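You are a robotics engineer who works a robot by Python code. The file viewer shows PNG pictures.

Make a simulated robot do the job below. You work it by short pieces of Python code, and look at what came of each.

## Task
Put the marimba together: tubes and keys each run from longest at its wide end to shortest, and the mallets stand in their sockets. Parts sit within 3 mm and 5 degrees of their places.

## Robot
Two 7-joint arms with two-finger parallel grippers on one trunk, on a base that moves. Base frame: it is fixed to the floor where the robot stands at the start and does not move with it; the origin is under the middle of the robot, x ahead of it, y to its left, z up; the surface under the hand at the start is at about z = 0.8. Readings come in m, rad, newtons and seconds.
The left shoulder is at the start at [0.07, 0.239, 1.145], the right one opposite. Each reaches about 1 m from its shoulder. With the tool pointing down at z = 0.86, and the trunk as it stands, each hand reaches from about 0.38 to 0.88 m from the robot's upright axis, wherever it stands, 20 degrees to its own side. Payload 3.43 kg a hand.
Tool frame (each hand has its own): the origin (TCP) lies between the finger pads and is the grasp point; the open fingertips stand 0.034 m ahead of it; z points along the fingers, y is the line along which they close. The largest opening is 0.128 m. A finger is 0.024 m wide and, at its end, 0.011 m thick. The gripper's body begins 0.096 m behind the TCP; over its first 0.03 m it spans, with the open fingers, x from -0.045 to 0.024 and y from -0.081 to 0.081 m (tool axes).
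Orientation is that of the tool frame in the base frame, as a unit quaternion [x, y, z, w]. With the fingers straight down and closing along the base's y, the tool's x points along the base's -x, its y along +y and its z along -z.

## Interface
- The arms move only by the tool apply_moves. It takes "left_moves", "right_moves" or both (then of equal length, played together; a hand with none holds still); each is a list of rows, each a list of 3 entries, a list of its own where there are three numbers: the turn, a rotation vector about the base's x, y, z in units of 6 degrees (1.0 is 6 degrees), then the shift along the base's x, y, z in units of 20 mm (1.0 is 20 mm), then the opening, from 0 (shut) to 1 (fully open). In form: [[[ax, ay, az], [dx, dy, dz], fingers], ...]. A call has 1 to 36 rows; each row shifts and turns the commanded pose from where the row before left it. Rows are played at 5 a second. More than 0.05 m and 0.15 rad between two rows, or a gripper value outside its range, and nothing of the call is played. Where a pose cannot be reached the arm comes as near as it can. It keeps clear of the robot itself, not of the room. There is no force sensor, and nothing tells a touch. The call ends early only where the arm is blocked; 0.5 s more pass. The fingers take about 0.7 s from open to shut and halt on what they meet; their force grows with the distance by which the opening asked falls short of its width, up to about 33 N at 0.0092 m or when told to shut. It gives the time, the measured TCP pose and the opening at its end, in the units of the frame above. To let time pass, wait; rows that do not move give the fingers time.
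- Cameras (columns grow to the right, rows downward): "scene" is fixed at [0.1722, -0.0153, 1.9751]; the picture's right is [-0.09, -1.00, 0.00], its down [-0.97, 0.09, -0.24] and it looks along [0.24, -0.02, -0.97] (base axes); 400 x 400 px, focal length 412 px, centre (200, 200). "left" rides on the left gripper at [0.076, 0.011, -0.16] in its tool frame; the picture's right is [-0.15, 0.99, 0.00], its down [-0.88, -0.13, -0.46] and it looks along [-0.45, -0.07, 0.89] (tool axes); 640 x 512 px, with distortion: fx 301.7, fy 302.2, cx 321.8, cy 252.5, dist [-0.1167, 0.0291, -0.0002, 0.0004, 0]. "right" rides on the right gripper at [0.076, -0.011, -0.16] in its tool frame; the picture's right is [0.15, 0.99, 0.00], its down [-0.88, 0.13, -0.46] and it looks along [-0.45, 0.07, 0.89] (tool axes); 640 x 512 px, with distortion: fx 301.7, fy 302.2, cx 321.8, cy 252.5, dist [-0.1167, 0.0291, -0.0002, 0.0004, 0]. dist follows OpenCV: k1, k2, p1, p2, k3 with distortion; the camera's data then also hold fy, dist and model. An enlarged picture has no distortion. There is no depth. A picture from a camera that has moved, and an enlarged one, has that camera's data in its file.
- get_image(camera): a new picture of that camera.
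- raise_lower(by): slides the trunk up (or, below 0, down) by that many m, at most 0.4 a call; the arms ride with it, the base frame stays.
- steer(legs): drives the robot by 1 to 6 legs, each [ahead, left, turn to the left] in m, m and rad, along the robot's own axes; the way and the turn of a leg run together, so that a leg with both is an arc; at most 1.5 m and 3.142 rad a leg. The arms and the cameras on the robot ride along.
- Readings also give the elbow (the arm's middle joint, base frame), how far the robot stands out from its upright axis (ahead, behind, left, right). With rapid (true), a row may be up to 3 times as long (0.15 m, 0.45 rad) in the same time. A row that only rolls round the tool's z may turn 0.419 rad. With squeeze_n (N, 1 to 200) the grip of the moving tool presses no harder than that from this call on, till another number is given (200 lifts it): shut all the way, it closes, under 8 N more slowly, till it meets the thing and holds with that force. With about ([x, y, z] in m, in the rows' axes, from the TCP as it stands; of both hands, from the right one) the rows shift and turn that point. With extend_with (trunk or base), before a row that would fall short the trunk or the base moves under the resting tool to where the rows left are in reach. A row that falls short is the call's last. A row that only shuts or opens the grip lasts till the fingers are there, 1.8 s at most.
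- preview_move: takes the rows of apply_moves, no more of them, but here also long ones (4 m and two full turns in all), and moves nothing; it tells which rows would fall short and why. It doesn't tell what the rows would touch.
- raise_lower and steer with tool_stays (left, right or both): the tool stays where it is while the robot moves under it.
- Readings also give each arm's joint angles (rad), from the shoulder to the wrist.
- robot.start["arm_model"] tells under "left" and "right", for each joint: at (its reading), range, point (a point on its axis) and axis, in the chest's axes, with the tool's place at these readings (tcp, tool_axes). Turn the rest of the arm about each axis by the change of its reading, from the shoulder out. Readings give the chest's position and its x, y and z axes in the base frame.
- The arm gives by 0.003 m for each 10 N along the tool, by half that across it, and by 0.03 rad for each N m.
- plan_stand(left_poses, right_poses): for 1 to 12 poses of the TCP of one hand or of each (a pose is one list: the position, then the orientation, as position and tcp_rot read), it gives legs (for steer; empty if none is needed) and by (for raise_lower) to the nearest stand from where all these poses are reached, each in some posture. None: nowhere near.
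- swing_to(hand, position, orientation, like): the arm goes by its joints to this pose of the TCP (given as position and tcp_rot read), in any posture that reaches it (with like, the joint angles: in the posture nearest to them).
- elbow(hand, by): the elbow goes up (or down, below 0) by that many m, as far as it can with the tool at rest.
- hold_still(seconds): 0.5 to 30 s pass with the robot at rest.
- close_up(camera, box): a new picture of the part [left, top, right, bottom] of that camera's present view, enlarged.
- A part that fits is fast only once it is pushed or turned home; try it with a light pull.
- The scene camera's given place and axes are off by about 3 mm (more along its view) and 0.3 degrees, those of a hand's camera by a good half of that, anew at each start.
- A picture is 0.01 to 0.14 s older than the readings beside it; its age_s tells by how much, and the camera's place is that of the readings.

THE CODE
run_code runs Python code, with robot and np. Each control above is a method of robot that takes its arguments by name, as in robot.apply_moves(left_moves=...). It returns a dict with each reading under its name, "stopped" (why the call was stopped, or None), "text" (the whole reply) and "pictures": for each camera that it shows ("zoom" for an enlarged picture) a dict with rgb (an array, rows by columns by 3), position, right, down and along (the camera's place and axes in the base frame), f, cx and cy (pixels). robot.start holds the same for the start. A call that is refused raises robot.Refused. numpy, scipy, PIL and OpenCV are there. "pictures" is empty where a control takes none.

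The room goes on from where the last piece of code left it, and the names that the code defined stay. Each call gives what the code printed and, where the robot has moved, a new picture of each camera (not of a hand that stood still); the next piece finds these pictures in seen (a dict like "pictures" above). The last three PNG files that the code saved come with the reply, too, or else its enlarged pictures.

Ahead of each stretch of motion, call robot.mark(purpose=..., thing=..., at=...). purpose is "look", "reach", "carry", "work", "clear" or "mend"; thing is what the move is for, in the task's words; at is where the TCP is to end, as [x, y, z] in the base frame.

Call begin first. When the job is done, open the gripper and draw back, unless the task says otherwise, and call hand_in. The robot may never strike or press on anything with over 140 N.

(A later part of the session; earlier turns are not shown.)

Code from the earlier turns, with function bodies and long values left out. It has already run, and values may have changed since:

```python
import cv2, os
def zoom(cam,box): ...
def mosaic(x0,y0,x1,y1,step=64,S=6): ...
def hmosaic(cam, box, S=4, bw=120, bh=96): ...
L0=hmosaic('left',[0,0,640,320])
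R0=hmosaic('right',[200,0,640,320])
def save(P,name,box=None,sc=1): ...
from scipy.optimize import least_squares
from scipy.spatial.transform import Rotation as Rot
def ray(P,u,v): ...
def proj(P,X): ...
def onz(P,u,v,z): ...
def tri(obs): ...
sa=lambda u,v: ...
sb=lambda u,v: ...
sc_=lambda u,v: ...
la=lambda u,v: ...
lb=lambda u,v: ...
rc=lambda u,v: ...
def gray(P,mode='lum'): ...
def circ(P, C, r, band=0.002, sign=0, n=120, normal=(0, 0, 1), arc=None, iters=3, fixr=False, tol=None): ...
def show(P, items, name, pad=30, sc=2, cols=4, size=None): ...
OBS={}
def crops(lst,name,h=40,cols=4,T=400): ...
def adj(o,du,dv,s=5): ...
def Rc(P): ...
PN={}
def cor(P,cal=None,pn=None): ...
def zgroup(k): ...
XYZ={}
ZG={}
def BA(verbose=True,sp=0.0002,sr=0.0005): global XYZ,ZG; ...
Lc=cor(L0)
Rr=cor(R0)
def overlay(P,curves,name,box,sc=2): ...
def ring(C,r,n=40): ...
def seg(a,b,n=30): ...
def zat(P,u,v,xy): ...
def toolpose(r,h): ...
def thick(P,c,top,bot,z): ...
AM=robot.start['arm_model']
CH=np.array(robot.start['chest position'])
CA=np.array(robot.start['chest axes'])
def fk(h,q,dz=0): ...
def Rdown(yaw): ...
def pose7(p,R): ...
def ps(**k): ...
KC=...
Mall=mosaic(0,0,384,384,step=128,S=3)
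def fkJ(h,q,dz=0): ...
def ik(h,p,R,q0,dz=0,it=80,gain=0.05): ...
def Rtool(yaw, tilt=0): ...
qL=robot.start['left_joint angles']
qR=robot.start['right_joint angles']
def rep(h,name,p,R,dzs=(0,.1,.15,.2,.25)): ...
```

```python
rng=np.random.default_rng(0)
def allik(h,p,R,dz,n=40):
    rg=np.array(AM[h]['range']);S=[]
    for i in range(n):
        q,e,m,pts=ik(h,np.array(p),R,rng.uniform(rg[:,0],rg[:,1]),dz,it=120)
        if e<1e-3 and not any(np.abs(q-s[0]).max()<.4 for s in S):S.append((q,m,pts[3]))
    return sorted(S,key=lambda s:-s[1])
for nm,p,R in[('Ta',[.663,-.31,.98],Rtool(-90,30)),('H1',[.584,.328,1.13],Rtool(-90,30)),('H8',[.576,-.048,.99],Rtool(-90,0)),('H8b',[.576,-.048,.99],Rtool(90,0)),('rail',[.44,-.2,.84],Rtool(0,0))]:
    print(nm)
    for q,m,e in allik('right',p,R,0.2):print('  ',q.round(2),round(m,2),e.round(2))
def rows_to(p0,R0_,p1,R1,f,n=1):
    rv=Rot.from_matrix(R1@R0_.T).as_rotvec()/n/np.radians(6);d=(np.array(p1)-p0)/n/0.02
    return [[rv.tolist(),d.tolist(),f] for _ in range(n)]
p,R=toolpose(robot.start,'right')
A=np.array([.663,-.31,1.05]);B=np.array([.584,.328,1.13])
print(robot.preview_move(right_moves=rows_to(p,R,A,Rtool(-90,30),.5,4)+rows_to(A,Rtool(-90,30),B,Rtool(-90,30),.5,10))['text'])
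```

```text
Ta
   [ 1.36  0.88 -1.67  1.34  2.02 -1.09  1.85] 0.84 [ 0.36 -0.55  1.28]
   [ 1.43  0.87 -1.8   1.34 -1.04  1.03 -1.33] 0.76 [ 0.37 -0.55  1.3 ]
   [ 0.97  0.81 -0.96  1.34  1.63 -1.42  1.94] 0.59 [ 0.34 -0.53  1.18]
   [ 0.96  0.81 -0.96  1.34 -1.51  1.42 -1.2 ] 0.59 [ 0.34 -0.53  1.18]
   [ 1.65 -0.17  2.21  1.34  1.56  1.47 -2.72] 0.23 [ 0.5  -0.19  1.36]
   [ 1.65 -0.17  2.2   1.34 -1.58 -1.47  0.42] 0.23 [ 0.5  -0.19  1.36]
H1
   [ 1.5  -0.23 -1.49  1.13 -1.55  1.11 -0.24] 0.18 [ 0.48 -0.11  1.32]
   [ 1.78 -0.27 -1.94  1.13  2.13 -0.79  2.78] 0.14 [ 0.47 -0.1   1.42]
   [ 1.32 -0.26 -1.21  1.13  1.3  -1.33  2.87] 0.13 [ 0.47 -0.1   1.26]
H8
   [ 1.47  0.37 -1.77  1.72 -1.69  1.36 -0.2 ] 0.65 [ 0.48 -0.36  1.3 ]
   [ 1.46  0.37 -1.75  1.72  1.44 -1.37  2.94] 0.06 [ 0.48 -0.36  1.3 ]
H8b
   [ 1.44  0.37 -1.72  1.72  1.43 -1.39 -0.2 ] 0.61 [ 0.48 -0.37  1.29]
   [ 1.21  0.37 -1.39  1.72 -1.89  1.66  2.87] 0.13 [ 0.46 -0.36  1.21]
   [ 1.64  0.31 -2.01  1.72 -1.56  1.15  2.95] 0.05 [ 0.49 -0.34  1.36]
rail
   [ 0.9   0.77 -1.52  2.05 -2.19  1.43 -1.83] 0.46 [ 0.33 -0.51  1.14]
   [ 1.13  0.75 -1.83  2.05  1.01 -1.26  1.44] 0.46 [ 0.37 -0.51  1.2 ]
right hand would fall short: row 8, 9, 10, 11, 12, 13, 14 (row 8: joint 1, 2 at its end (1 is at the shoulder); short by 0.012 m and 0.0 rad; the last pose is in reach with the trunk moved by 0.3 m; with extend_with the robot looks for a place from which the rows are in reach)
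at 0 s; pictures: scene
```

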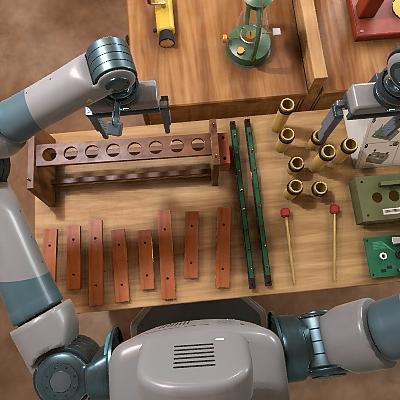

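```python
def tubeTCP(top,R,dz=0.0):
    # TCP for a grip on the collar: the tip edge crosses the tube axis at the collar's foot
    t=np.arcsin(np.clip(-R[2,0],-1,1))  # >0 if tool +x side is the lower one
    lat=np.clip(t/np.radians(25),-1,1)*0.005
    foot=np.array(top)+[0,0,-0.020+dz]
    return foot-R[:,2]*0.034-R[:,0]*lat
TL={k:XYZ[k][2]-0.803 for k in['Ta','Te','Td','Tb','Tg','Tc','Tf','Th']};print(TL)
qB=np.array([1.44,0.37,-1.72,1.72,1.43,-1.39,-0.2])
for i,k in enumerate(list(TL)[:5]):
    H=XYZ['H%d'%(i+1)]
    for t in(0,-20,-25,-30,-35,-40):
        R=Rtool(90,t)
        lo=tubeTCP(H+[0,0,.024],R);hi=tubeTCP(H+[0,0,TL[k]+.015],R)
        ms=[]
        for dz in(.15,.2,.25,.3):
            a=[ik('right',p,R,qB,dz) for p in(lo,hi)]
            ms.append([round(x[2],2) if x[1]<1e-3 else None for x in a])
        print(i+1,t,ms,ps(right_poses=[pose7(lo,R),pose7(hi,R)]).replace('\n',' '))
```

```text
{'Ta': np.float64(0.1593226380587659), 'Te': np.float64(0.1411260286989905), 'Td': np.float64(0.12490575520117941), 'Tb': np.float64(0.10721735853423009), 'Tg': np.float64(0.0932135382766045), 'Tc': np.float64(0.07937348670190791), 'Tf': np.float64(0.06718805912345649), 'Th': np.float64(0.05527372723474788)}
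1 0 [[None, None], [None, None], [None, None], [None, None]] legs: [[0.0, 0.075, 0.0], [0.0, 0.0, 0.524]] by: 0.1
1 -20 [[np.float64(0.04), np.float64(0.04)], [np.float64(0.03), np.float64(0.05)], [np.float64(0.0), np.float64(0.05)], [None, np.float64(0.04)]] legs: [[0.0, 0.0, 0.524]] by: 0.1
1 -25 [[np.float64(0.1), np.float64(0.11)], [np.float64(0.09), np.float64(0.11)], [np.float64(0.07), np.float64(0.11)], [np.float64(0.03), np.float64(0.1)]] legs: [[0.15, 0.0, 0.0]] by: 0.1
1 -30 [[np.float64(0.16), np.float64(0.17)], [np.float64(0.15), np.float64(0.17)], [np.float64(0.13), np.float64(0.17)], [np.float64(0.09), np.float64(0.16)]] legs: [[0.15, 0.0, 0.0]] by: 0.1
1 -35 [[np.float64(0.21), np.float64(0.22)], [np.float64(0.2), np.float64(0.22)], [np.float64(0.18), np.float64(0.22)], [np.float64(0.15), np.float64(0.21)]] legs: [[0.15, 0.0, 0.0]] by: 0.1
1 -40 [[np.float64(0.26), np.float64(0.27)], [np.float64(0.25), np.float64(0.27)], [np.float64(0.22), np.float64(0.27)], [np.float64(0.19), np.float64(0.26)]] legs: [[0.0, 0.075, 0.0], [0.0, 0.0, 0.262]] by: 0.0
2 0 [[None, None], [None, None], [None, None], [None, None]] legs: [[0.0, 0.075, 0.0], [0.0, 0.0, 0.524]] by: 0.0
2 -20 [[np.float64(0.2), np.float64(0.21)], [np.float64(0.19), np.float64(0.21)], [np.float64(0.18), np.float64(0.21)], [np.float64(0.15), np.float64(0.2)]] legs: [[0.15, 0.0, 0.0]] by: 0.1
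2 -25 [[np.float64(0.26), np.float64(0.26)], [np.float64(0.25), np.float64(0.26)], [np.float64(0.23), np.float64(0.26)], [np.float64(0.21), np.float64(0.25)]] legs: [[0.15, 0.0, 0.0]] by: 0.0
2 -30 [[np.float64(0.31), np.float64(0.31)], [np.float64(0.3), np.float64(0.32)], [np.float64(0.28), np.float64(0.31)], [np.float64(0.26), np.float64(0.31)]] legs: [[0.075, 0.0, 0.0]] by: 0.2
2 -35 [[np.float64(0.36), np.float64(0.36)], [np.float64(0.35), np.float64(0.36)], [np.float64(0.33), np.float64(0.36)], [np.float64(0.3), np.float64(0.35)]] legs: [[0.075, 0.0, 0.0]] by: 0.2
2 -40 [[np.float64(0.4), np.float64(0.41)], [np.float64(0.39), np.float64(0.41)], [np.float64(0.37), np.float64(0.4)], [np.float64(0.34), np.float64(0.39)]] legs: [[0.075, 0.0, 0.0]] by: 0.1
3 0 [[np.float64(0.11), np.float64(0.11)], [np.float64(0.1), np.float64(0.12)], [np.float64(0.09), np.float64(0.11)], [np.float64(0.06), np.float64(0.11)]] legs: [[0.15, 0.0, 0.0]] by: 0.1
3 -20 [[np.float64(0.35), np.float64(0.35)], [np.float64(0.34), np.float64(0.35)], [np.float64(0.32), np.float64(0.35)], [np.float64(0.31), np.float64(0.34)]] legs: [[0.15, -0.075, 0.0]] by: 0.0
3 -25 [[np.float64(0.4), np.float64(0.4)], [np.float64(0.39), np.float64(0.4)], [np.float64(0.37), np.float64(0.4)], [np.float64(0.35), np.float64(0.39)]] legs: [[0.15, -0.075, 0.0]] by: 0.0
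3 -30 [[np.float64(0.44), np.float64(0.45)], [np.float64(0.44), np.float64(0.45)], [np.float64(0.42), np.float64(0.45)], [np.float64(0.4), np.float64(0.44)]] legs: [[0.0, 0.0, 0.262]] by: 0.0
3 -35 [[np.float64(0.49), np.float64(0.49)], [np.float64(0.48), np.float64(0.49)], [np.float64(0.46), np.float64(0.49)], [np.float64(0.44), np.float64(0.48)]] legs: [[0.0, 0.0, 0.262]] by: 0.0
3 -40 [[np.float64(0.53), np.float64(0.53)], [np.float64(0.52), np.float64(0.53)], [np.float64(0.5), np.float64(0.53)], [np.float64(0.48), np.float64(0.52)]] legs: [[0.0, 0.0, 0.262]] by: 0.0
4 0 [[np.float64(0.26), np.float64(0.26)], [np.float64(0.25), np.float64(0.26)], [np.float64(0.24), np.float64(0.26)], [np.float64(0.22), np.float64(0.25)]] legs: [[0.075, 0.0, 0.0]] by: 0.2
4 -20 [[np.float64(0.48), np.float64(0.48)], [np.float64(0.47), np.float64(0.48)], [np.float64(0.46), np.float64(0.48)], [np.float64(0.44), np.float64(0.47)]] legs: [[0.0, 0.0, 0.262]] by: 0.0
4 -25 [[np.float64(0.53), np.float64(0.53)], [np.float64(0.52), np.float64(0.53)], [np.float64(0.51), np.float64(0.53)], [np.float64(0.49), np.float64(0.52)]] legs: [[0.0, 0.0, 0.262]] by: 0.0
4 -30 [[np.float64(0.57), np.float64(0.58)], [np.float64(0.57), np.float64(0.58)], [np.float64(0.55), np.float64(0.57)], [np.float64(0.53), np.float64(0.56)]] legs: [[0.0, 0.0, 0.262]] by: 0.0
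4 -35 [[np.float64(0.62), np.float64(0.62)], [np.float64(0.61), np.float64(0.62)], [np.float64(0.59), np.float64(0.62)], [np.float64(0.57), np.float64(0.61)]] legs: [[0.0, 0.075, 0.0]] by: 0.0
4 -40 [[np.float64(0.65), np.float64(0.66)], [np.float64(0.64), np.float64(0.66)], [np.float64(0.63), np.float64(0.65)], [np.float64(0.61), np.float64(0.64)]] legs: [[0.0, 0.075, 0.0]] by: 0.0
5 0 [[np.float64(0.39), np.float64(0.4)], [np.float64(0.39), np.float64(0.4)], [np.float64(0.38), np.float64(0.39)], [np.float64(0.36), np.float64(0.39)]] legs: [[0.0, 0.0, 0.262]] by: 0.0
5 -20 [[np.float64(0.61), np.float64(0.61)], [np.float64(0.6), np.float64(0.61)], [np.float64(0.59), np.float64(0.61)], [np.float64(0.57), np.float64(0.6)]] legs: [[0.0, 0.075, 0.0]] by: 0.0
5 -25 [[np.float64(0.65), np.float64(0.66)], [np.float64(0.65), np.float64(0.66)], [np.float64(0.63), np.float64(0.65)], [np.float64(0.62), np.float64(0.64)]] legs: [[0.0, 0.075, 0.0]] by: 0.0
5 -30 [[np.float64(0.7), np.float64(0.7)], [np.float64(0.69), np.float64(0.7)], [np.float64(0.68), np.float64(0.7)], [np.float64(0.66), np.float64(0.69)]] legs: [[0.0, 0.075, 0.0]] by: 0.0
5 -35 [[np.float64(0.74), np.float64(0.75)], [np.float64(0.73), np.float64(0.74)], [np.float64(0.72), np.float64(0.74)], [np.float64(0.69), np.float64(0.73)]] legs: [[0.075, 0.0, 0.0]] by: 0.0
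5 -40 [[np.float64(0.78), np.float64(0.76)], [np.float64(0.77), np.float64(0.78)], [np.float64(0.75), np.float64(0.78)], [np.float64(0.73), np.float64(0.76)]] legs: [] by: 0.0
at 0 s; pictures: scene
```

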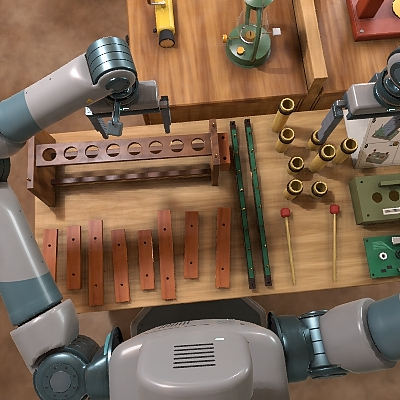

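```python
from scipy.spatial.transform import Slerp
CMD={h:[np.array(robot.start[h+'_position']),Rdown(0),1.0] for h in('left','right')}
LAST={'r':robot.start}
LOG=[]
def plan(h,wps,v=0.036,w=0.11,blend=0.03,vend=None,n=None):
    # wps: list of (p,R,opening in m or None). Smooth path with rounded corners; returns samples
    p0,R0_,f0=CMD[h]
    Ps=[p0];Rs=[R0_];Fs=[f0]
    for p,R,f in wps:
        Ps.append(np.array(p,float));Rs.append(Rs[-1] if R is None else R);Fs.append(Fs[-1] if f is None else f/0.128)
    Ps=np.array(Ps);RR=Rot.from_matrix(np.array(Rs))
    L=[max(np.linalg.norm(Ps[i+1]-Ps[i]),(RR[i+1]*RR[i].inv()).magnitude()*v/w,1e-5) for i in range(len(wps))]
    S=np.r_[0,np.cumsum(L)];tot=S[-1];sl=Slerp(S,RR)
    def pos(s):
        for i in range(1,len(S)-1):
            b=min(blend,L[i-1]/2,L[i]/2)
            if abs(s-S[i])<b:
                t=(s-S[i]+b)/(2*b);A=Ps[i]+(Ps[i-1]-Ps[i])*b/L[i-1];B=Ps[i]+(Ps[i+1]-Ps[i])*b/L[i]
                return (1-t)**2*A+2*t*(1-t)*Ps[i]+t*t*B
        return np.array([np.interp(s,S,Ps[:,j]) for j in range(3)])
    def prof(n):
        k=np.arange(n)+0.5
        u=np.minimum(1,np.minimum(k/2.0,(n-k)/(vend or 2.5)));return u/u.sum()*tot
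    if n is None:
        n=1
        while prof(n).max()>v:n+=1
    ss=np.minimum(np.cumsum(prof(n)),tot)
    return [(pos(s),sl(s).as_matrix(),float(np.interp(s,S,Fs))) for s in ss]
def torows(h,smp):
    p,R,_=CMD[h];rows=[]
    for p1,R1,f in smp:
        rows.append([(Rot.from_matrix(R1@R.T).as_rotvec()/np.radians(6)).tolist(),((p1-p)/0.02).tolist(),float(np.clip(f,0,1))]);p,R=p1,R1
    return rows
def report(r,hs):
    LAST['r']=r
    for h in hs:
        p,R=toolpose(r,h)
        print(h,'t',r['time_s'],'pos',p,'err mm',((p-CMD[h][0])*1000).round(1),'rot mrad',(Rot.from_matrix(R@CMD[h][1].T).as_rotvec()*1000).round(1),'grip',r[h+'_grip_width'],'q',r[h+'_joint angles'],'chest z',r['chest position'][2])
    if r['stopped']:print('STOPPED',r['stopped'],r['text'])
def pv(h,smp):
    return robot.preview_move(**{h+'_moves':torows(h,smp)})['text']
def play(h,smp,**kw):
    r=robot.apply_moves(**{h+'_moves':torows(h,smp)},**kw)
    CMD[h]=[smp[-1][0].copy(),smp[-1][1].copy(),smp[-1][2]]
    report(r,[h]);LOG.append((h,r['time_s'],CMD[h][0].copy(),CMD[h][1].copy(),toolpose(r,h),r['pictures'].get(h) and {k:v for k,v in r['pictures'][h].items() if k!='rgb'}))
    return r
def go(h,wps,kw={},**k): return play(h,plan(h,wps,**k),**kw)
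def mark(purpose,thing,at): robot.mark(purpose=purpose,thing=thing,at=[float(x) for x in at])
park=np.array([.56,.56,1.12])
smp=plan('left',[(park,Rdown(0),0.054)])
t=pv('left',smp);print(len(smp),t)
if 'fall short' not in t:
    mark('clear','left hand, out of the way of the tubes',park)
    r=play('left',smp);print(r['text'])
```

```text
16 every row is in reach
left t 4.7 pos [0.5584 0.5598 1.1204] err mm [-1.6 -0.2  0.4] rot mrad [ 4.  2. -2.] grip 0.0544 q [2.007, 1.168, -1.602, 1.45, -1.443, 1.958, -2.838] chest z 1.1434
time_s: 4.7
left_position: [0.5584, 0.5598, 1.1204]
left_tcp_rot: [0.001, 1.0, 0.002, -0.001]
left_grip_width: 0.0544
left_joint angles: [2.007, 1.168, -1.602, 1.45, -1.443, 1.958, -2.838]
left_elbow: [0.2511, 0.6215, 1.2285]
right_position: [0.4839, -0.3697, 1.1983]
right_tcp_rot: [0.0, 1.0, 0.001, -0.001]
right_grip_width: 0.1278
right_joint angles: [-0.26, 2.381, 0.496, 1.84, 2.349, -1.471, 0.545]
right_elbow: [0.1774, -0.5246, 1.4466]
left joints allow a turn about the tool's z of: [0.175, -5.76]
trunk travel left (down, up): [-0.625, 0.315]
robot x, y, heading: [0.003, 0.0021, -0.001]
stands out: [0.611, 0.299, 0.689, 0.611]
chest position: [0.0048, 0.0011, 1.1434]
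chest axes: [[1.0, 0.0, -0.0031], [0.0, 1.0, -0.0006], [0.0031, 0.0006, 1.0]]
at 5 s; pictures: scene, left
```

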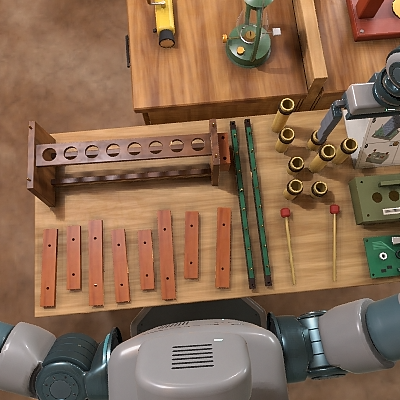

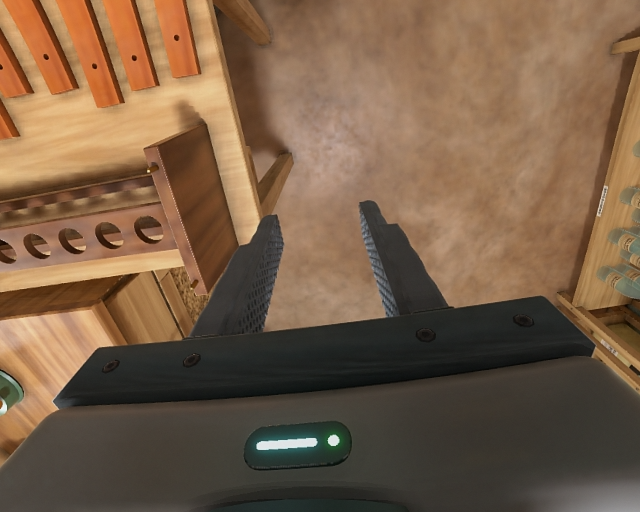

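```python
print({k:v for k,v in seen['left'].items() if k!='rgb'})
p,R=toolpose(LAST['r'],'left');P=seen['left']
print(R.T@(P['position']-p),'\n',R.T@Rc(P))
print(CMD['left'][1].T@(P['position']-CMD['left'][0]),'\n',CMD['left'][1].T@Rc(P))
P=robot.get_image(camera='right')['pictures']['right'];print({k:v for k,v in P.items() if k!='rgb'})
for i,k in enumerate(list(TL)[:5]):
    H=XYZ['H%d'%(i+1)]
    for t in(0,-20,-25,-30,-35):
        R=Rtool(90,t)
        lo=tubeTCP(H+[0,0,.024],R);hi=tubeTCP(H+[0,0,TL[k]+.015],R)
        print(i+1,t,ps(right_poses=[pose7(lo,R),pose7(hi,R)]).replace('\n',' '))
L1=hmosaic('left',[0,0,330,330]);L1['id']='L1';L1['cam']='left';save(L1,'a.png')
M1=mosaic(0,80,384,336);M1['id']='M1';M1['cam']='scene';save(M1,'b.png',[100,150,900,1400])
```

```text
{'position': array([0.483 , 0.5713, 1.2802]), 'right': array([0.148, 0.989, 0.003]), 'down': array([ 0.8808, -0.1332,  0.4543]), 'along': array([ 0.4497, -0.0646, -0.8908]), 'f': 301.7, 'cx': 321.8, 'cy': 252.5, 'fy': 302.2, 'dist': array([-0.1167,  0.0291, -0.0002,  0.0004,  0.    ]), 'model': 'radial', 'age_s': 0.124}
[ 0.0757  0.012  -0.1596] 
 [[-0.146  -0.8802 -0.4516]
 [ 0.9893 -0.1296 -0.0673]
 [ 0.0007 -0.4566  0.8897]]
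[ 0.077   0.0113 -0.1602] 
 [[-0.148  -0.8808 -0.4497]
 [ 0.989  -0.1332 -0.0646]
 [-0.003  -0.4543  0.8908]]
{'position': array([ 0.4074, -0.3792,  1.3594]), 'right': array([-0.1468,  0.9891,  0.0016]), 'down': array([0.8812, 0.1301, 0.4545]), 'along': array([ 0.4494,  0.068 , -0.8908]), 'f': 301.7, 'cx': 321.8, 'cy': 252.5, 'fy': 302.2, 'dist': array([-0.1167,  0.0291, -0.0002,  0.0004,  0.    ]), 'model': 'radial', 'age_s': 0.138}
1 0 legs: [[0.075, 0.075, 0.0], [0.0, 0.0, 0.524]] by: 0.0
1 -20 legs: [[0.075, 0.075, 0.0]] by: 0.1
1 -25 legs: [[0.075, 0.075, 0.0]] by: 0.1
1 -30 legs: [[0.075, 0.075, 0.0]] by: 0.0
1 -35 legs: [[0.075, 0.075, 0.0]] by: 0.0
2 0 legs: [[0.075, 0.075, 0.0], [0.0, 0.0, 0.262]] by: 0.0
2 -20 legs: [[0.075, 0.075, 0.0]] by: 0.0
2 -25 legs: [[0.075, 0.075, 0.0]] by: 0.0
2 -30 legs: [[0.075, 0.0, 0.0]] by: 0.0
2 -35 legs: [[0.075, 0.0, 0.0]] by: 0.0
3 0 legs: [[0.075, 0.075, 0.0]] by: 0.0
3 -20 legs: [[0.075, 0.0, 0.0]] by: 0.0
3 -25 legs: [[0.075, 0.0, 0.0]] by: 0.0
3 -30 legs: [[0.0, 0.075, 0.0]] by: 0.0
3 -35 legs: [] by: 0.0
4 0 legs: [[0.075, 0.075, 0.0]] by: 0.0
4 -20 legs: [] by: 0.1
4 -25 legs: [] by: 0.0
4 -30 legs: [] by: 0.0
4 -35 legs: [] by: 0.0
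5 0 legs: [[0.0, 0.075, 0.0]] by: 0.0
5 -20 legs: [] by: 0.0
5 -25 legs: [] by: 0.0
5 -30 legs: [] by: 0.0
5 -35 legs: [] by: 0.0
at 5 s; pictures: scene, a.png, b.png
```

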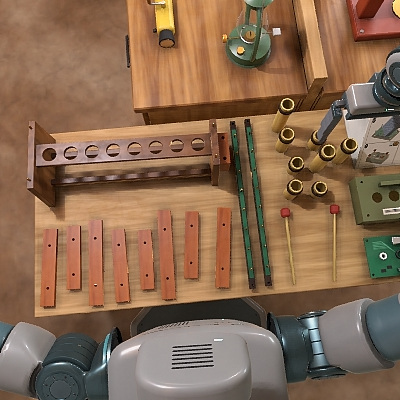

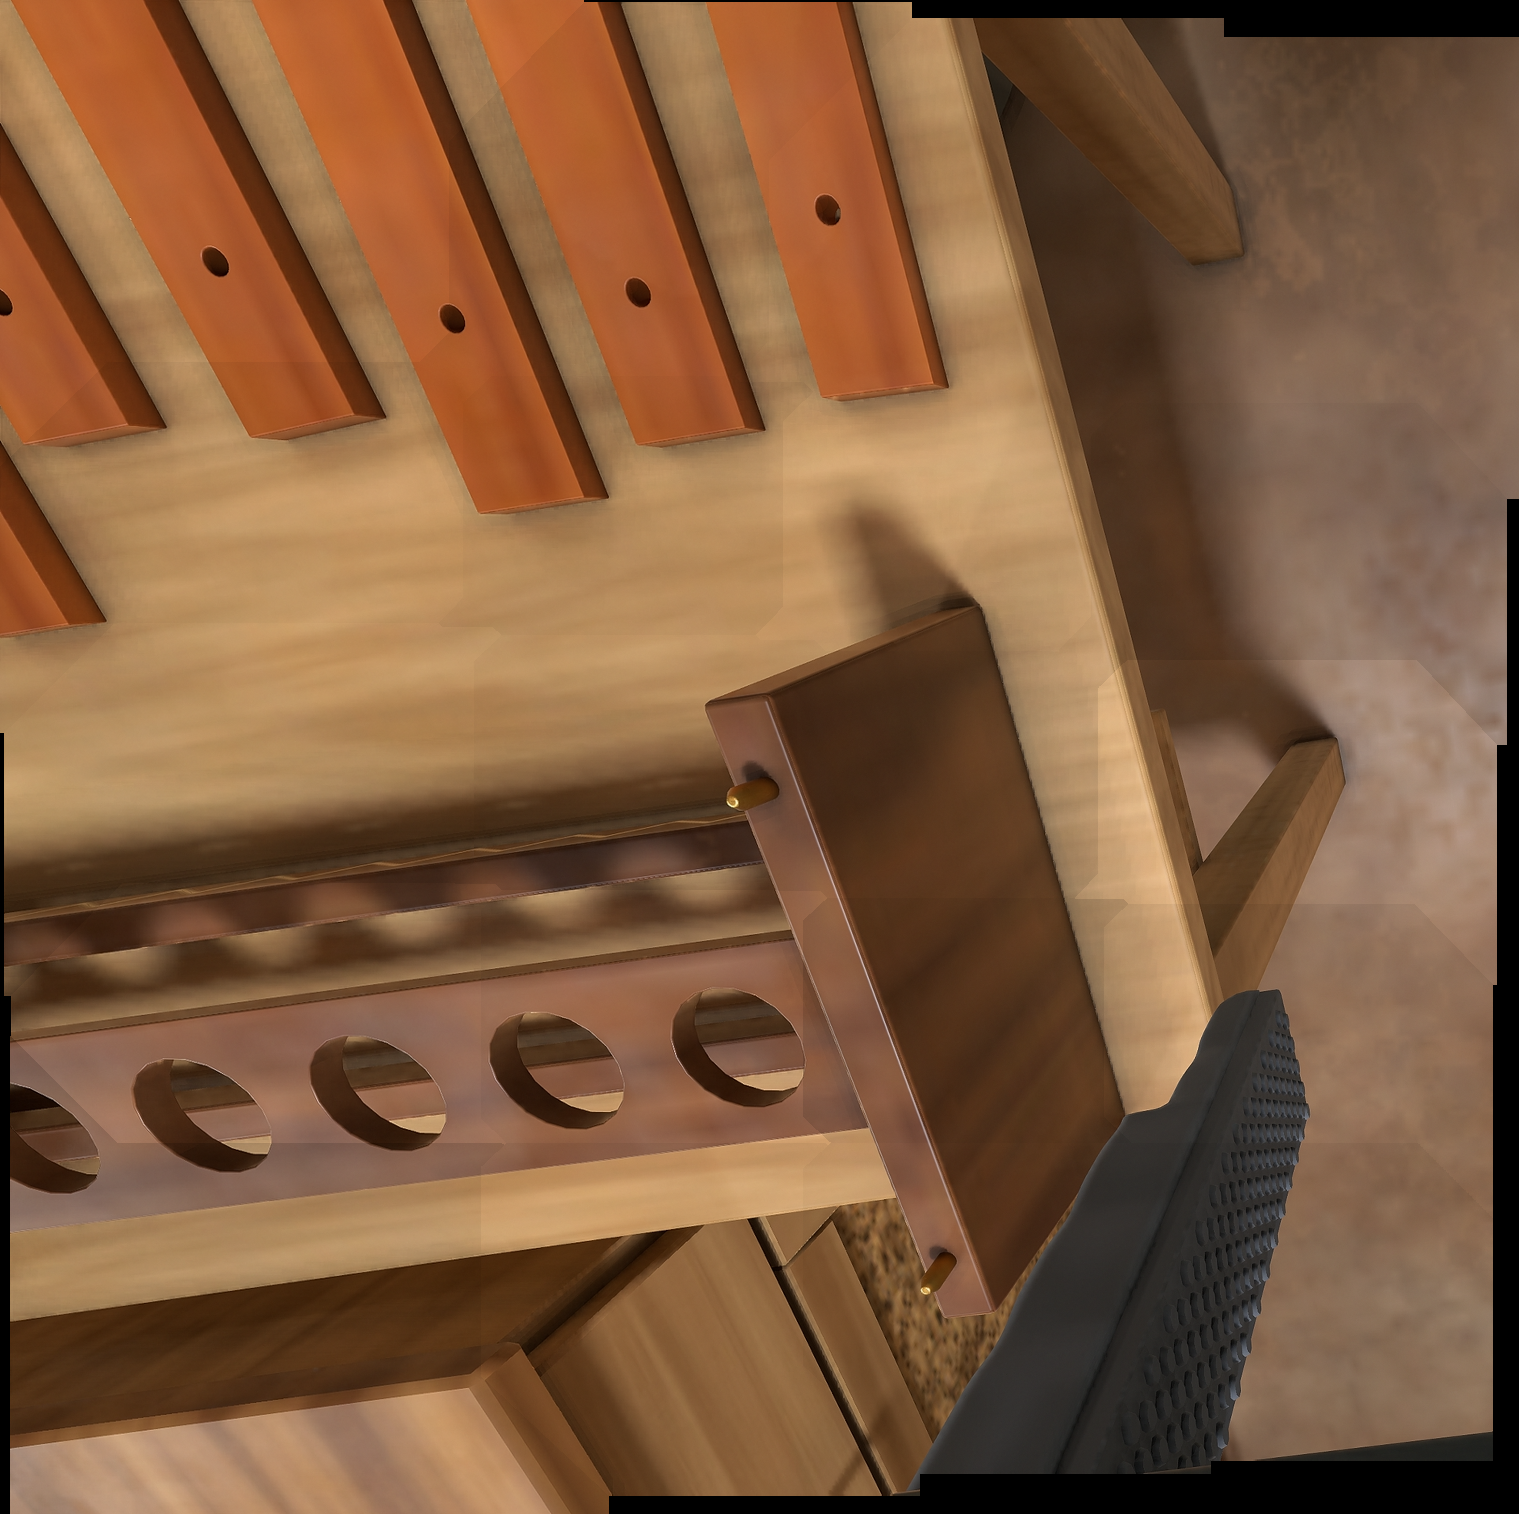

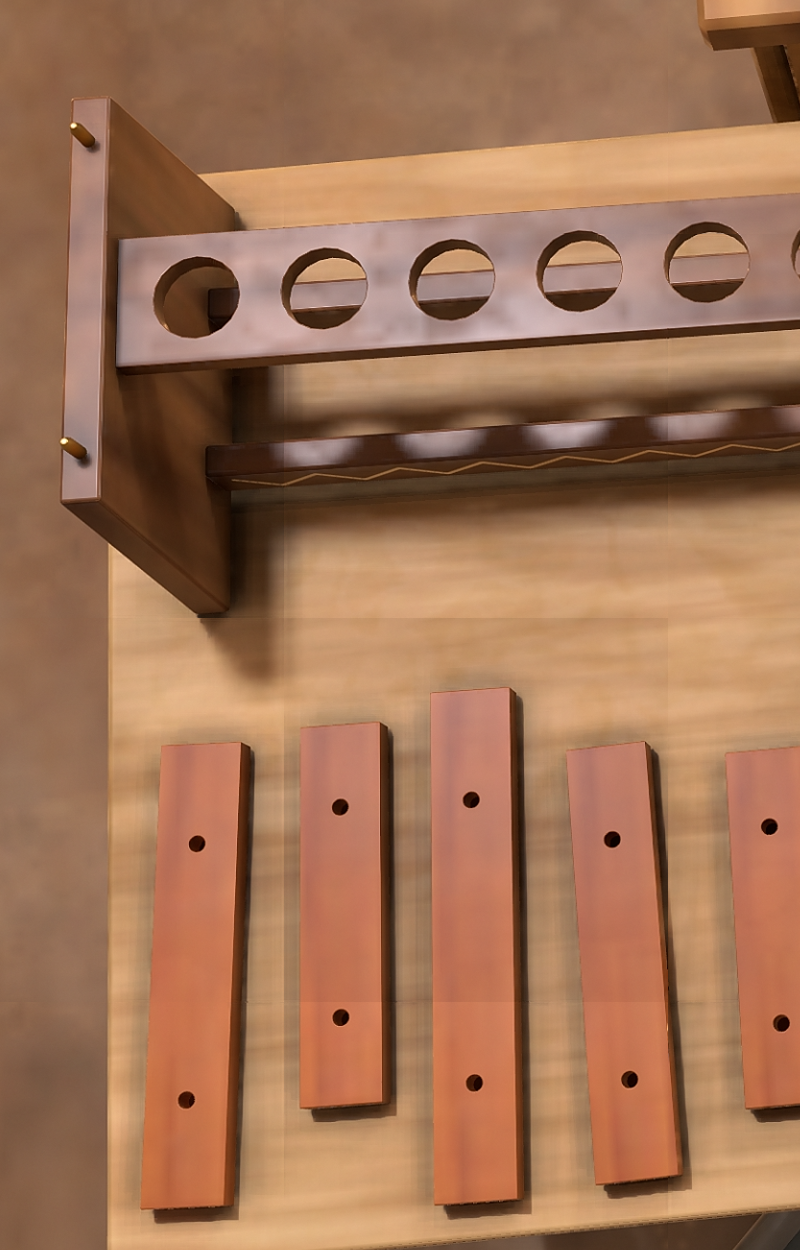

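```python
for i in(1,2,3,4,5):
    H=XYZ['H%d'%i]
    for yaw,t in((90,0),(-90,0),(0,0),(180,0),(-90,30),(90,-30),(90,-45),(-90,45),(60,-45)):
        R=Rtool(yaw,t)
        lo=tubeTCP(H+[0,0,.024],R);hi=tubeTCP(H+[0,0,.17],R)
        print(i,yaw,t,ps(right_poses=[pose7(lo,R)]).replace('\n',' '),'|',ps(right_poses=[pose7(hi,R)]).replace('\n',' '))
```

```text
1 90 0 legs: [[0.075, 0.075, 0.0], [0.0, 0.0, 0.262]] by: 0.0 | legs: [[0.075, 0.075, 0.0], [0.0, 0.0, 0.262]] by: 0.2
1 -90 0 legs: [[0.075, 0.075, 0.0], [0.0, 0.0, 0.262]] by: 0.0 | legs: [[0.075, 0.075, 0.0], [0.0, 0.0, 0.262]] by: 0.2
1 0 0 legs: [[0.075, 0.075, 0.0], [0.0, 0.0, 0.262]] by: 0.0 | legs: [[0.075, 0.075, 0.0], [0.0, 0.0, 0.262]] by: 0.2
1 180 0 legs: [[0.075, 0.075, 0.0], [0.0, 0.0, 0.262]] by: 0.0 | legs: [[0.075, 0.075, 0.0], [0.0, 0.0, 0.262]] by: 0.2
1 -90 30 legs: [[0.075, 0.075, 0.0]] by: 0.0 | legs: [[0.075, 0.075, 0.0]] by: 0.0
1 90 -30 legs: [[0.075, 0.075, 0.0]] by: 0.0 | legs: [[0.075, 0.075, 0.0]] by: 0.0
1 90 -45 legs: [[0.0, 0.075, 0.0]] by: 0.0 | legs: [[0.075, 0.0, 0.0]] by: 0.0
1 -90 45 legs: [[0.0, 0.075, 0.0]] by: 0.0 | legs: [[0.075, 0.0, 0.0]] by: 0.0
1 60 -45 legs: [] by: 0.0 | legs: [] by: 0.0
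2 90 0 legs: [[0.075, 0.075, 0.0], [0.0, 0.0, 0.262]] by: 0.0 | legs: [[0.075, 0.075, 0.0], [0.0, 0.0, 0.262]] by: 0.0
2 -90 0 legs: [[0.075, 0.075, 0.0], [0.0, 0.0, 0.262]] by: 0.0 | legs: [[0.075, 0.075, 0.0], [0.0, 0.0, 0.262]] by: 0.0
2 0 0 legs: [[0.075, 0.075, 0.0], [0.0, 0.0, 0.262]] by: 0.0 | legs: [[0.075, 0.075, 0.0], [0.0, 0.0, 0.262]] by: 0.0
2 180 0 legs: [[0.075, 0.075, 0.0], [0.0, 0.0, 0.262]] by: 0.0 | legs: [[0.075, 0.075, 0.0], [0.0, 0.0, 0.262]] by: 0.0
2 -90 30 legs: [[0.075, 0.0, 0.0]] by: 0.0 | legs: [[0.075, 0.075, 0.0]] by: 0.0
2 90 -30 legs: [[0.075, 0.0, 0.0]] by: 0.0 | legs: [[0.075, 0.075, 0.0]] by: 0.0
2 90 -45 legs: [] by: 0.0 | legs: [] by: 0.1
2 -90 45 legs: [] by: 0.0 | legs: [] by: 0.1
2 60 -45 legs: [] by: 0.0 | legs: [] by: 0.0
3 90 0 legs: [[0.075, 0.075, 0.0]] by: 0.0 | legs: [[0.075, 0.075, 0.0]] by: 0.1
3 -90 0 legs: [[0.075, 0.075, 0.0]] by: 0.0 | legs: [[0.075, 0.075, 0.0]] by: 0.1
3 0 0 legs: [[0.075, 0.075, 0.0]] by: 0.0 | legs: [[0.075, 0.075, 0.0]] by: 0.1
3 180 0 legs: [[0.075, 0.075, 0.0]] by: 0.0 | legs: [[0.075, 0.075, 0.0]] by: 0.1
3 -90 30 legs: [] by: 0.0 | legs: [[0.075, 0.0, 0.0]] by: 0.0
3 90 -30 legs: [] by: 0.0 | legs: [[0.075, 0.0, 0.0]] by: 0.0
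3 90 -45 legs: [] by: 0.0 | legs: [] by: 0.0
3 -90 45 legs: [] by: 0.0 | legs: [] by: 0.0
3 60 -45 legs: [] by: 0.0 | legs: [] by: 0.0
4 90 0 legs: [[0.075, 0.0, 0.0]] by: 0.0 | legs: [[0.075, 0.075, 0.0]] by: 0.0
4 -90 0 legs: [[0.075, 0.0, 0.0]] by: 0.0 | legs: [[0.075, 0.075, 0.0]] by: 0.0
4 0 0 legs: [[0.075, 0.0, 0.0]] by: 0.0 | legs: [[0.075, 0.075, 0.0]] by: 0.0
4 180 0 legs: [[0.075, 0.0, 0.0]] by: 0.0 | legs: [[0.075, 0.075, 0.0]] by: 0.0
4 -90 30 legs: [] by: 0.0 | legs: [] by: 0.0
4 90 -30 legs: [] by: 0.0 | legs: [] by: 0.0
4 90 -45 legs: [] by: 0.0 | legs: [] by: 0.0
4 -90 45 legs: [] by: 0.0 | legs: [] by: 0.0
4 60 -45 legs: [] by: 0.0 | legs: [] by: 0.0
5 90 0 legs: [[0.0, 0.075, 0.0]] by: 0.0 | legs: [[0.075, 0.0, 0.0]] by: 0.0
5 -90 0 legs: [[0.0, 0.075, 0.0]] by: 0.0 | legs: [[0.075, 0.0, 0.0]] by: 0.0
5 0 0 legs: [[0.0, 0.075, 0.0]] by: 0.0 | legs: [[0.075, 0.0, 0.0]] by: 0.0
5 180 0 legs: [[0.0, 0.075, 0.0]] by: 0.0 | legs: [[0.075, 0.0, 0.0]] by: 0.0
5 -90 30 legs: [] by: 0.0 | legs: [] by: 0.0
5 90 -30 legs: [] by: 0.0 | legs: [] by: 0.0
5 90 -45 legs: [] by: 0.0 | legs: [] by: 0.0
5 -90 45 legs: [] by: 0.0 | legs: [] by: 0.0
5 60 -45 legs: [] by: 0.0 | legs: [] by: 0.0
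at 5 s; pictures: scene
```

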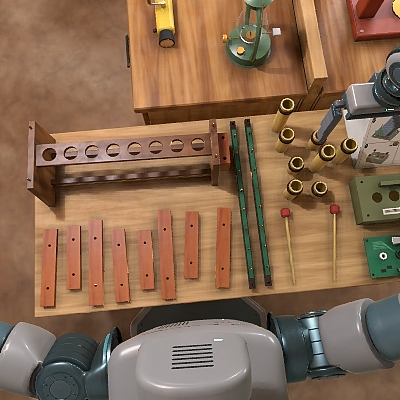

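```python
print(ps(left_poses=[pose7([.579,-.12,.99],Rtool(0,0))]))
print(ps(right_poses=[pose7([.70,-.239,.99],Rtool(0,0))]),ps(right_poses=[pose7([.80,-.239,.99],Rtool(0,0))]))
p0,R0_,_=CMD['left']
for R,z in((Rtool(-90,0),.99),(Rtool(-90,-30),.99),(Rtool(0,0),.99)):
    A=np.array([.58,0,z])
    rows=rows_to(p0,R0_,A,R,.4,1)+rows_to(A,R,A+[0,-.4,0],R,.4,20)
    print(robot.preview_move(left_moves=rows)['text'])
    print([ (round(-.02*i,2),ik('left',A+[0,-.02*i,0],R,[1.5,.2,-1.3,1.5,-1.3,1.6,0],0)[0][1].round(2)) for i in range(4,20,2)])
```

```text
legs: [[0.0, -0.075, 0.0]]
by: 0.0
legs: [[0.075, 0.0, 0.0]]
by: 0.0 legs: [[0.15, 0.0, 0.0]]
by: 0.0
left hand would fall short: row 1, 2, 3, 4, 5, 6, 7, 8, 9, 10, 11, 12, 13, 14, 15, 16, 17, 18, 19, 20, 21 (row 1: joint 6, 7 at its end (1 is at the shoulder); short by 0.155 m and 0.419 rad; no clear posture reaches the last pose from here; it does with the base 0.0 m ahead and -0.2 to the left; with extend_with the robot looks for a place from which the rows are in reach)
[(-0.08, np.float64(-0.02)), (-0.12, np.float64(-0.1)), (-0.16, np.float64(-0.18)), (-0.2, np.float64(-0.25)), (-0.24, np.float64(-0.34)), (-0.28, np.float64(-0.4)), (-0.32, np.float64(-0.4)), (-0.36, np.float64(-0.4))]
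left hand would fall short: row 1, 2, 3, 4, 5, 6, 7, 8, 9, 10, 11, 12, 13, 14, 15, 16, 17, 18, 19, 20, 21 (row 1: joint 7 at its end (1 is at the shoulder); short by 0.198 m and 0.559 rad; no clear posture reaches the last pose from here; it does with the base 0.0 m ahead and -0.1 to the left; it does with the tool turned by [-0.192, -0.157, 0.087] rad about the base axes; with extend_with the robot looks for a place from which the rows are in reach)
[(-0.08, np.float64(0.27)), (-0.12, np.float64(0.17)), (-0.16, np.float64(0.08)), (-0.2, np.float64(-0.01)), (-0.24, np.float64(-0.09)), (-0.28, np.float64(-0.17)), (-0.32, np.float64(-0.25)), (-0.36, np.float64(-0.33))]
left hand would fall short: row 15, 16, 17, 18, 19, 20, 21 (row 15: joint 2 at its end (1 is at the shoulder); short by 0.01 m and 0.0 rad; no clear posture reaches the last pose from here; it does with the base 0.0 m ahead and -0.2 to the left; with extend_with the robot looks for a place from which the rows are in reach)
[(-0.08, np.float64(0.08)), (-0.12, np.float64(-0.01)), (-0.16, np.float64(-0.11)), (-0.2, np.float64(-0.21)), (-0.24, np.float64(-0.32)), (-0.28, np.float64(-0.4)), (-0.32, np.float64(-0.4)), (-0.36, np.float64(-0.4))]
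at 5 s; pictures: scene
```

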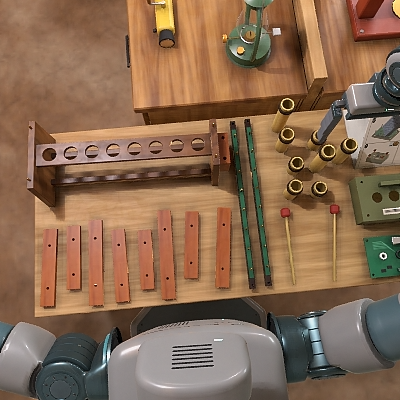

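```python
RAD=lambda k:{'H':.0188,'K':.0038,'S':.00475,'T':.01415,'U':.01415}.get(k[0],.00343)
SGN=lambda k:0 if k[0]=='H' else 1
def visible(P,X,m=0):
    d=(X-P['position'])@P['along']
    if d<.05:return False
    u,v=proj(P,X);H,W=P['rgb'].shape[:2]
    return m<u<W-m and m<v<H-m and P['rgb'][int(v),int(u)].sum()>0
def pnp(P,obs,sp=.001,sr=.003):
    X=np.array([XYZ[k] for k in obs]);uv=np.array(list(obs.values()))
    base={kk:P[kk] for kk in('position','right','down','along','f','cx','cy','cam')}
    def res(x):
        Q=cor(base,None,x);dist=np.linalg.norm(X-Q['position'],axis=1)
        return np.r_[((proj(Q,X)-uv)*(dist/P['f'])[:,None]).ravel()/.00012,x/np.array([sp]*3+[sr]*3)]
    f=least_squares(res,np.zeros(6),x_scale=1e-3,loss='soft_l1',f_scale=2)
    return f.x,f.fun[:-6].reshape(-1,2)*.12
def locate(P,keys,add=True,verbose=True,mininl=.6,band=.0022,extra={}):
    items=[]
    for it in range(2):
        Q=cor(P);gray(P);Q['_glum']=P['_glum'];obs={};items=[]
        for k in keys:
            if not visible(Q,XYZ[k],10):continue
            try: C,r,inl=circ(Q,XYZ[k],RAD(k),band if it==0 else .0009,sign=SGN(k),n=90,fixr=(it==0),iters=4 if it==0 else 2,tol=None if it else .0003)
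            except Exception as e: continue
            if inl>=(mininl if it else .45) and abs(r-RAD(k))<.0004:
                obs[k]=proj(Q,C);items.append((Q,C,r))
        obs.update(extra)
        if P['cam']=='scene' or not obs:break
        PN[P['id']],e=pnp(P,obs)
    if P['cam']!='scene' and obs:
        if verbose:print(P['id'],'pose corr',(PN[P['id']]*1000).round(1),'n',len(obs),'rms',np.sqrt((e**2).mean()).round(2),{k:ee.round(2) for k,ee in zip(obs,e) if np.abs(ee).max()>.25},list(obs))
        if add:
            for (k,uv),ee in zip(obs.items(),e):
                OBS[k]=[o for o in OBS[k] if o[0]['id']!=P['id']]
                if np.abs(ee).max()<.6:OBS[k].append((P,*uv))
    return obs,items
HK=['H%d'%i for i in range(1,9)];KK=[k for k in XYZ if k[0]=='K']
locate(L1,HK+KK)
Mc=cor(M1)
C,r,inl=circ(Mc,onz(Mc,286,1249,ZG['key']),.0038,.0012,sign=1,n=60);print(C,r,inl);OBS['KAn']=[(M1,*proj(Mc,C))]
crops([(M1,175,276),(L1,733,802),(L1,925,1291)],'a.png',h=20,cols=3)
# card
Rr=cor(R0)
print('card front corner',tri([(Mc,2130,533),(Rr,241,735)]))
def plane(P,a,b):
    o,d1=ray(P,*a);_,d2=ray(P,*b);n=np.cross(d1,d2);return n/np.linalg.norm(n),o
n1,o1=plane(Mc,(2130,533),(2218,230));n2,o2=plane(Rr,(241,735),(62,1262));d=np.cross(n1,n2);print('edge dir',d/d[2])
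print('back corner',tri([(Mc,2058,182),(Rr,231,1124)]))
R0b=hmosaic('right',[0,100,260,330],S=2);save(R0b,'b.png')
```

```text
L1 pose corr [-2.7 -0.7  1.1  3.6  0.1  0.1] n 8 rms 0.05 {} ['H1', 'H2', 'H3', 'H4', 'KAf', 'KBf', 'KCf', 'KDf']
[0.2475 0.3973 0.8165] 0.00378443881359207 1.0
card front corner (array([ 0.5087, -0.505 ,  0.82  ]), array([0.1606, 0.1606]))
edge dir [ 0.6444 -0.0218  1.    ]
back corner (array([ 0.7015, -0.5068,  0.8098]), array([0.0584, 0.0584]))
at 5 s; pictures: a.png, b.png
```

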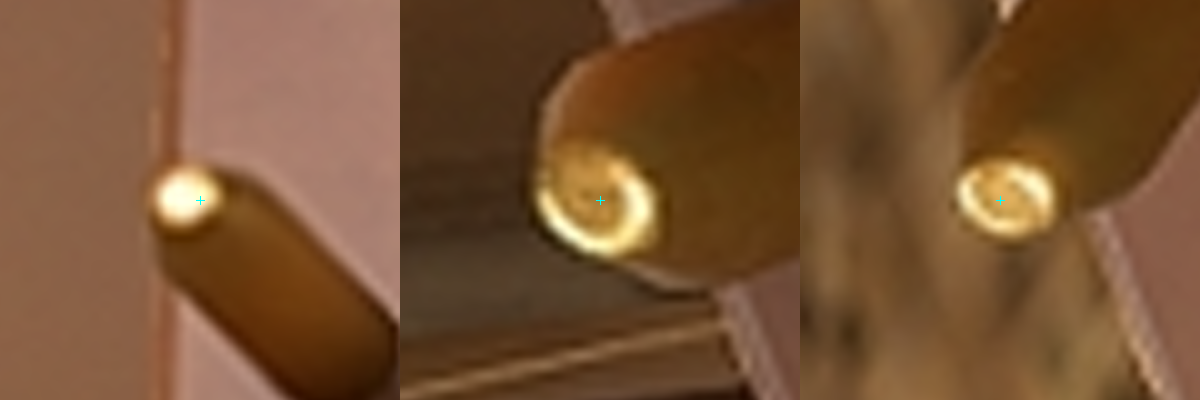

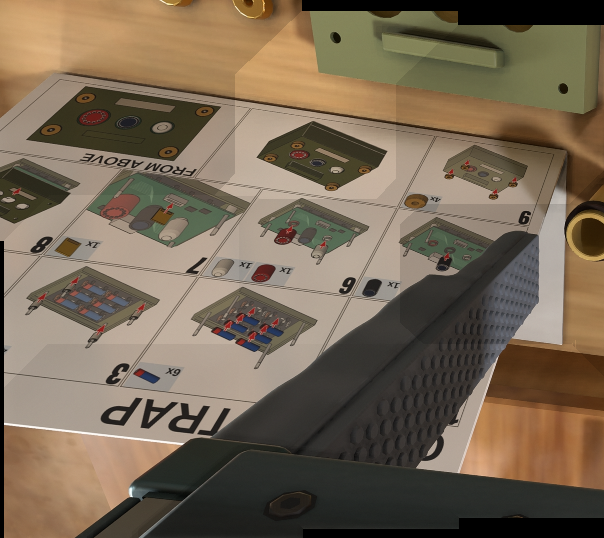

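```python
OBS['PWf']+=[adj((M1,175,276),-13,-1,10),adj((L1,925,1291),6,-3,10)]
OBS['PWn']+=[adj((L1,733,802),-5,0,10)]
_BA=BA
def BA(**k): return _BA(**{**dict(sp=.0008,sr=.002),**k})
sd=BA()
print({k:XYZ[k] for k in['H1','H8','PWn','PWf','PNn','PNf','Ta']})
mark('reach','longest tube',CMD['right'][0]+[0,0,.25])
r=robot.raise_lower(by=0.25,tool_stays='left')
CMD['right'][0]=CMD['right'][0]+[0,0,.25]
report(r,['left','right']);print(r['text'])
```

```text
rms mm 0.04 []
scene [ 1.56 -1.33  0.25 -0.54 -1.49  0.26] sd [1.25 1.13 1.6  0.88 0.97 1.25]
left [ 1.09 -0.64 -0.65  0.25  0.02  1.8 ] sd [1.11 0.97 0.99 1.29 1.25 1.45]
right [-0.61  0.01  0.43  1.08 -0.02  0.99] sd [1.07 0.97 0.97 1.51 1.53 1.58]
{'key': (np.float64(0.8151), np.float64(1.5)), 'pin': (np.float64(0.9804), np.float64(1.24)), 'rack': (np.float64(0.9514), np.float64(1.29)), 'rail': (np.float64(0.8214), np.float64(1.48)), 'railpin': (np.float64(0.8432), np.float64(1.42)), 'sock': (np.float64(0.9113), np.float64(1.37))}
{'H1': array([0.5847, 0.3445, 0.9514]), 'H8': array([ 0.5765, -0.0478,  0.9514]), 'PWn': array([0.5138, 0.39  , 0.9804]), 'PWf': array([0.6571, 0.3869, 0.9804]), 'PNn': array([ 0.5322, -0.0909,  0.9804]), 'PNf': array([ 0.6187, -0.0928,  0.9804]), 'Ta': array([ 0.6638, -0.298 ,  0.9613])}
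left t 9.0 pos [0.5584 0.5597 1.1202] err mm [-1.6 -0.3  0.2] rot mrad [ 4.  2. -2.] grip 0.0544 q [1.649, 1.264, -1.777, 1.606, -1.555, 1.44, -2.803] chest z 1.3952
right t 9.0 pos [ 0.4848 -0.3678  1.4473] err mm [-0.5  0.7 -1.1] rot mrad [4. 2. 2.] grip 0.1278 q [-0.262, 2.379, 0.496, 1.845, 2.347, -1.468, 0.546] chest z 1.3952
time_s: 9.0
left_position: [0.5584, 0.5597, 1.1202]
left_tcp_rot: [0.001, 1.0, 0.002, -0.001]
left_grip_width: 0.0544
left_joint angles: [1.649, 1.264, -1.777, 1.606, -1.555, 1.44, -2.803]
left_elbow: [0.233, 0.6393, 1.4034]
right_position: [0.4848, -0.3678, 1.4473]
right_tcp_rot: [-0.001, 1.0, 0.002, -0.001]
right_grip_width: 0.1278
right_joint angles: [-0.262, 2.379, 0.496, 1.845, 2.347, -1.468, 0.546]
right_elbow: [0.1818, -0.5216, 1.6979]
trunk travel left (down, up): [-0.875, 0.065]
robot x, y, heading: [0.003, 0.0021, -0.001]
stands out: [0.609, 0.299, 0.708, 0.611]
chest position: [0.004, 0.0001, 1.3952]
chest axes: [[1.0, 0.0, -0.003], [0.0, 1.0, -0.0006], [0.003, 0.0006, 1.0]]
at 9 s; pictures: scene, right
```

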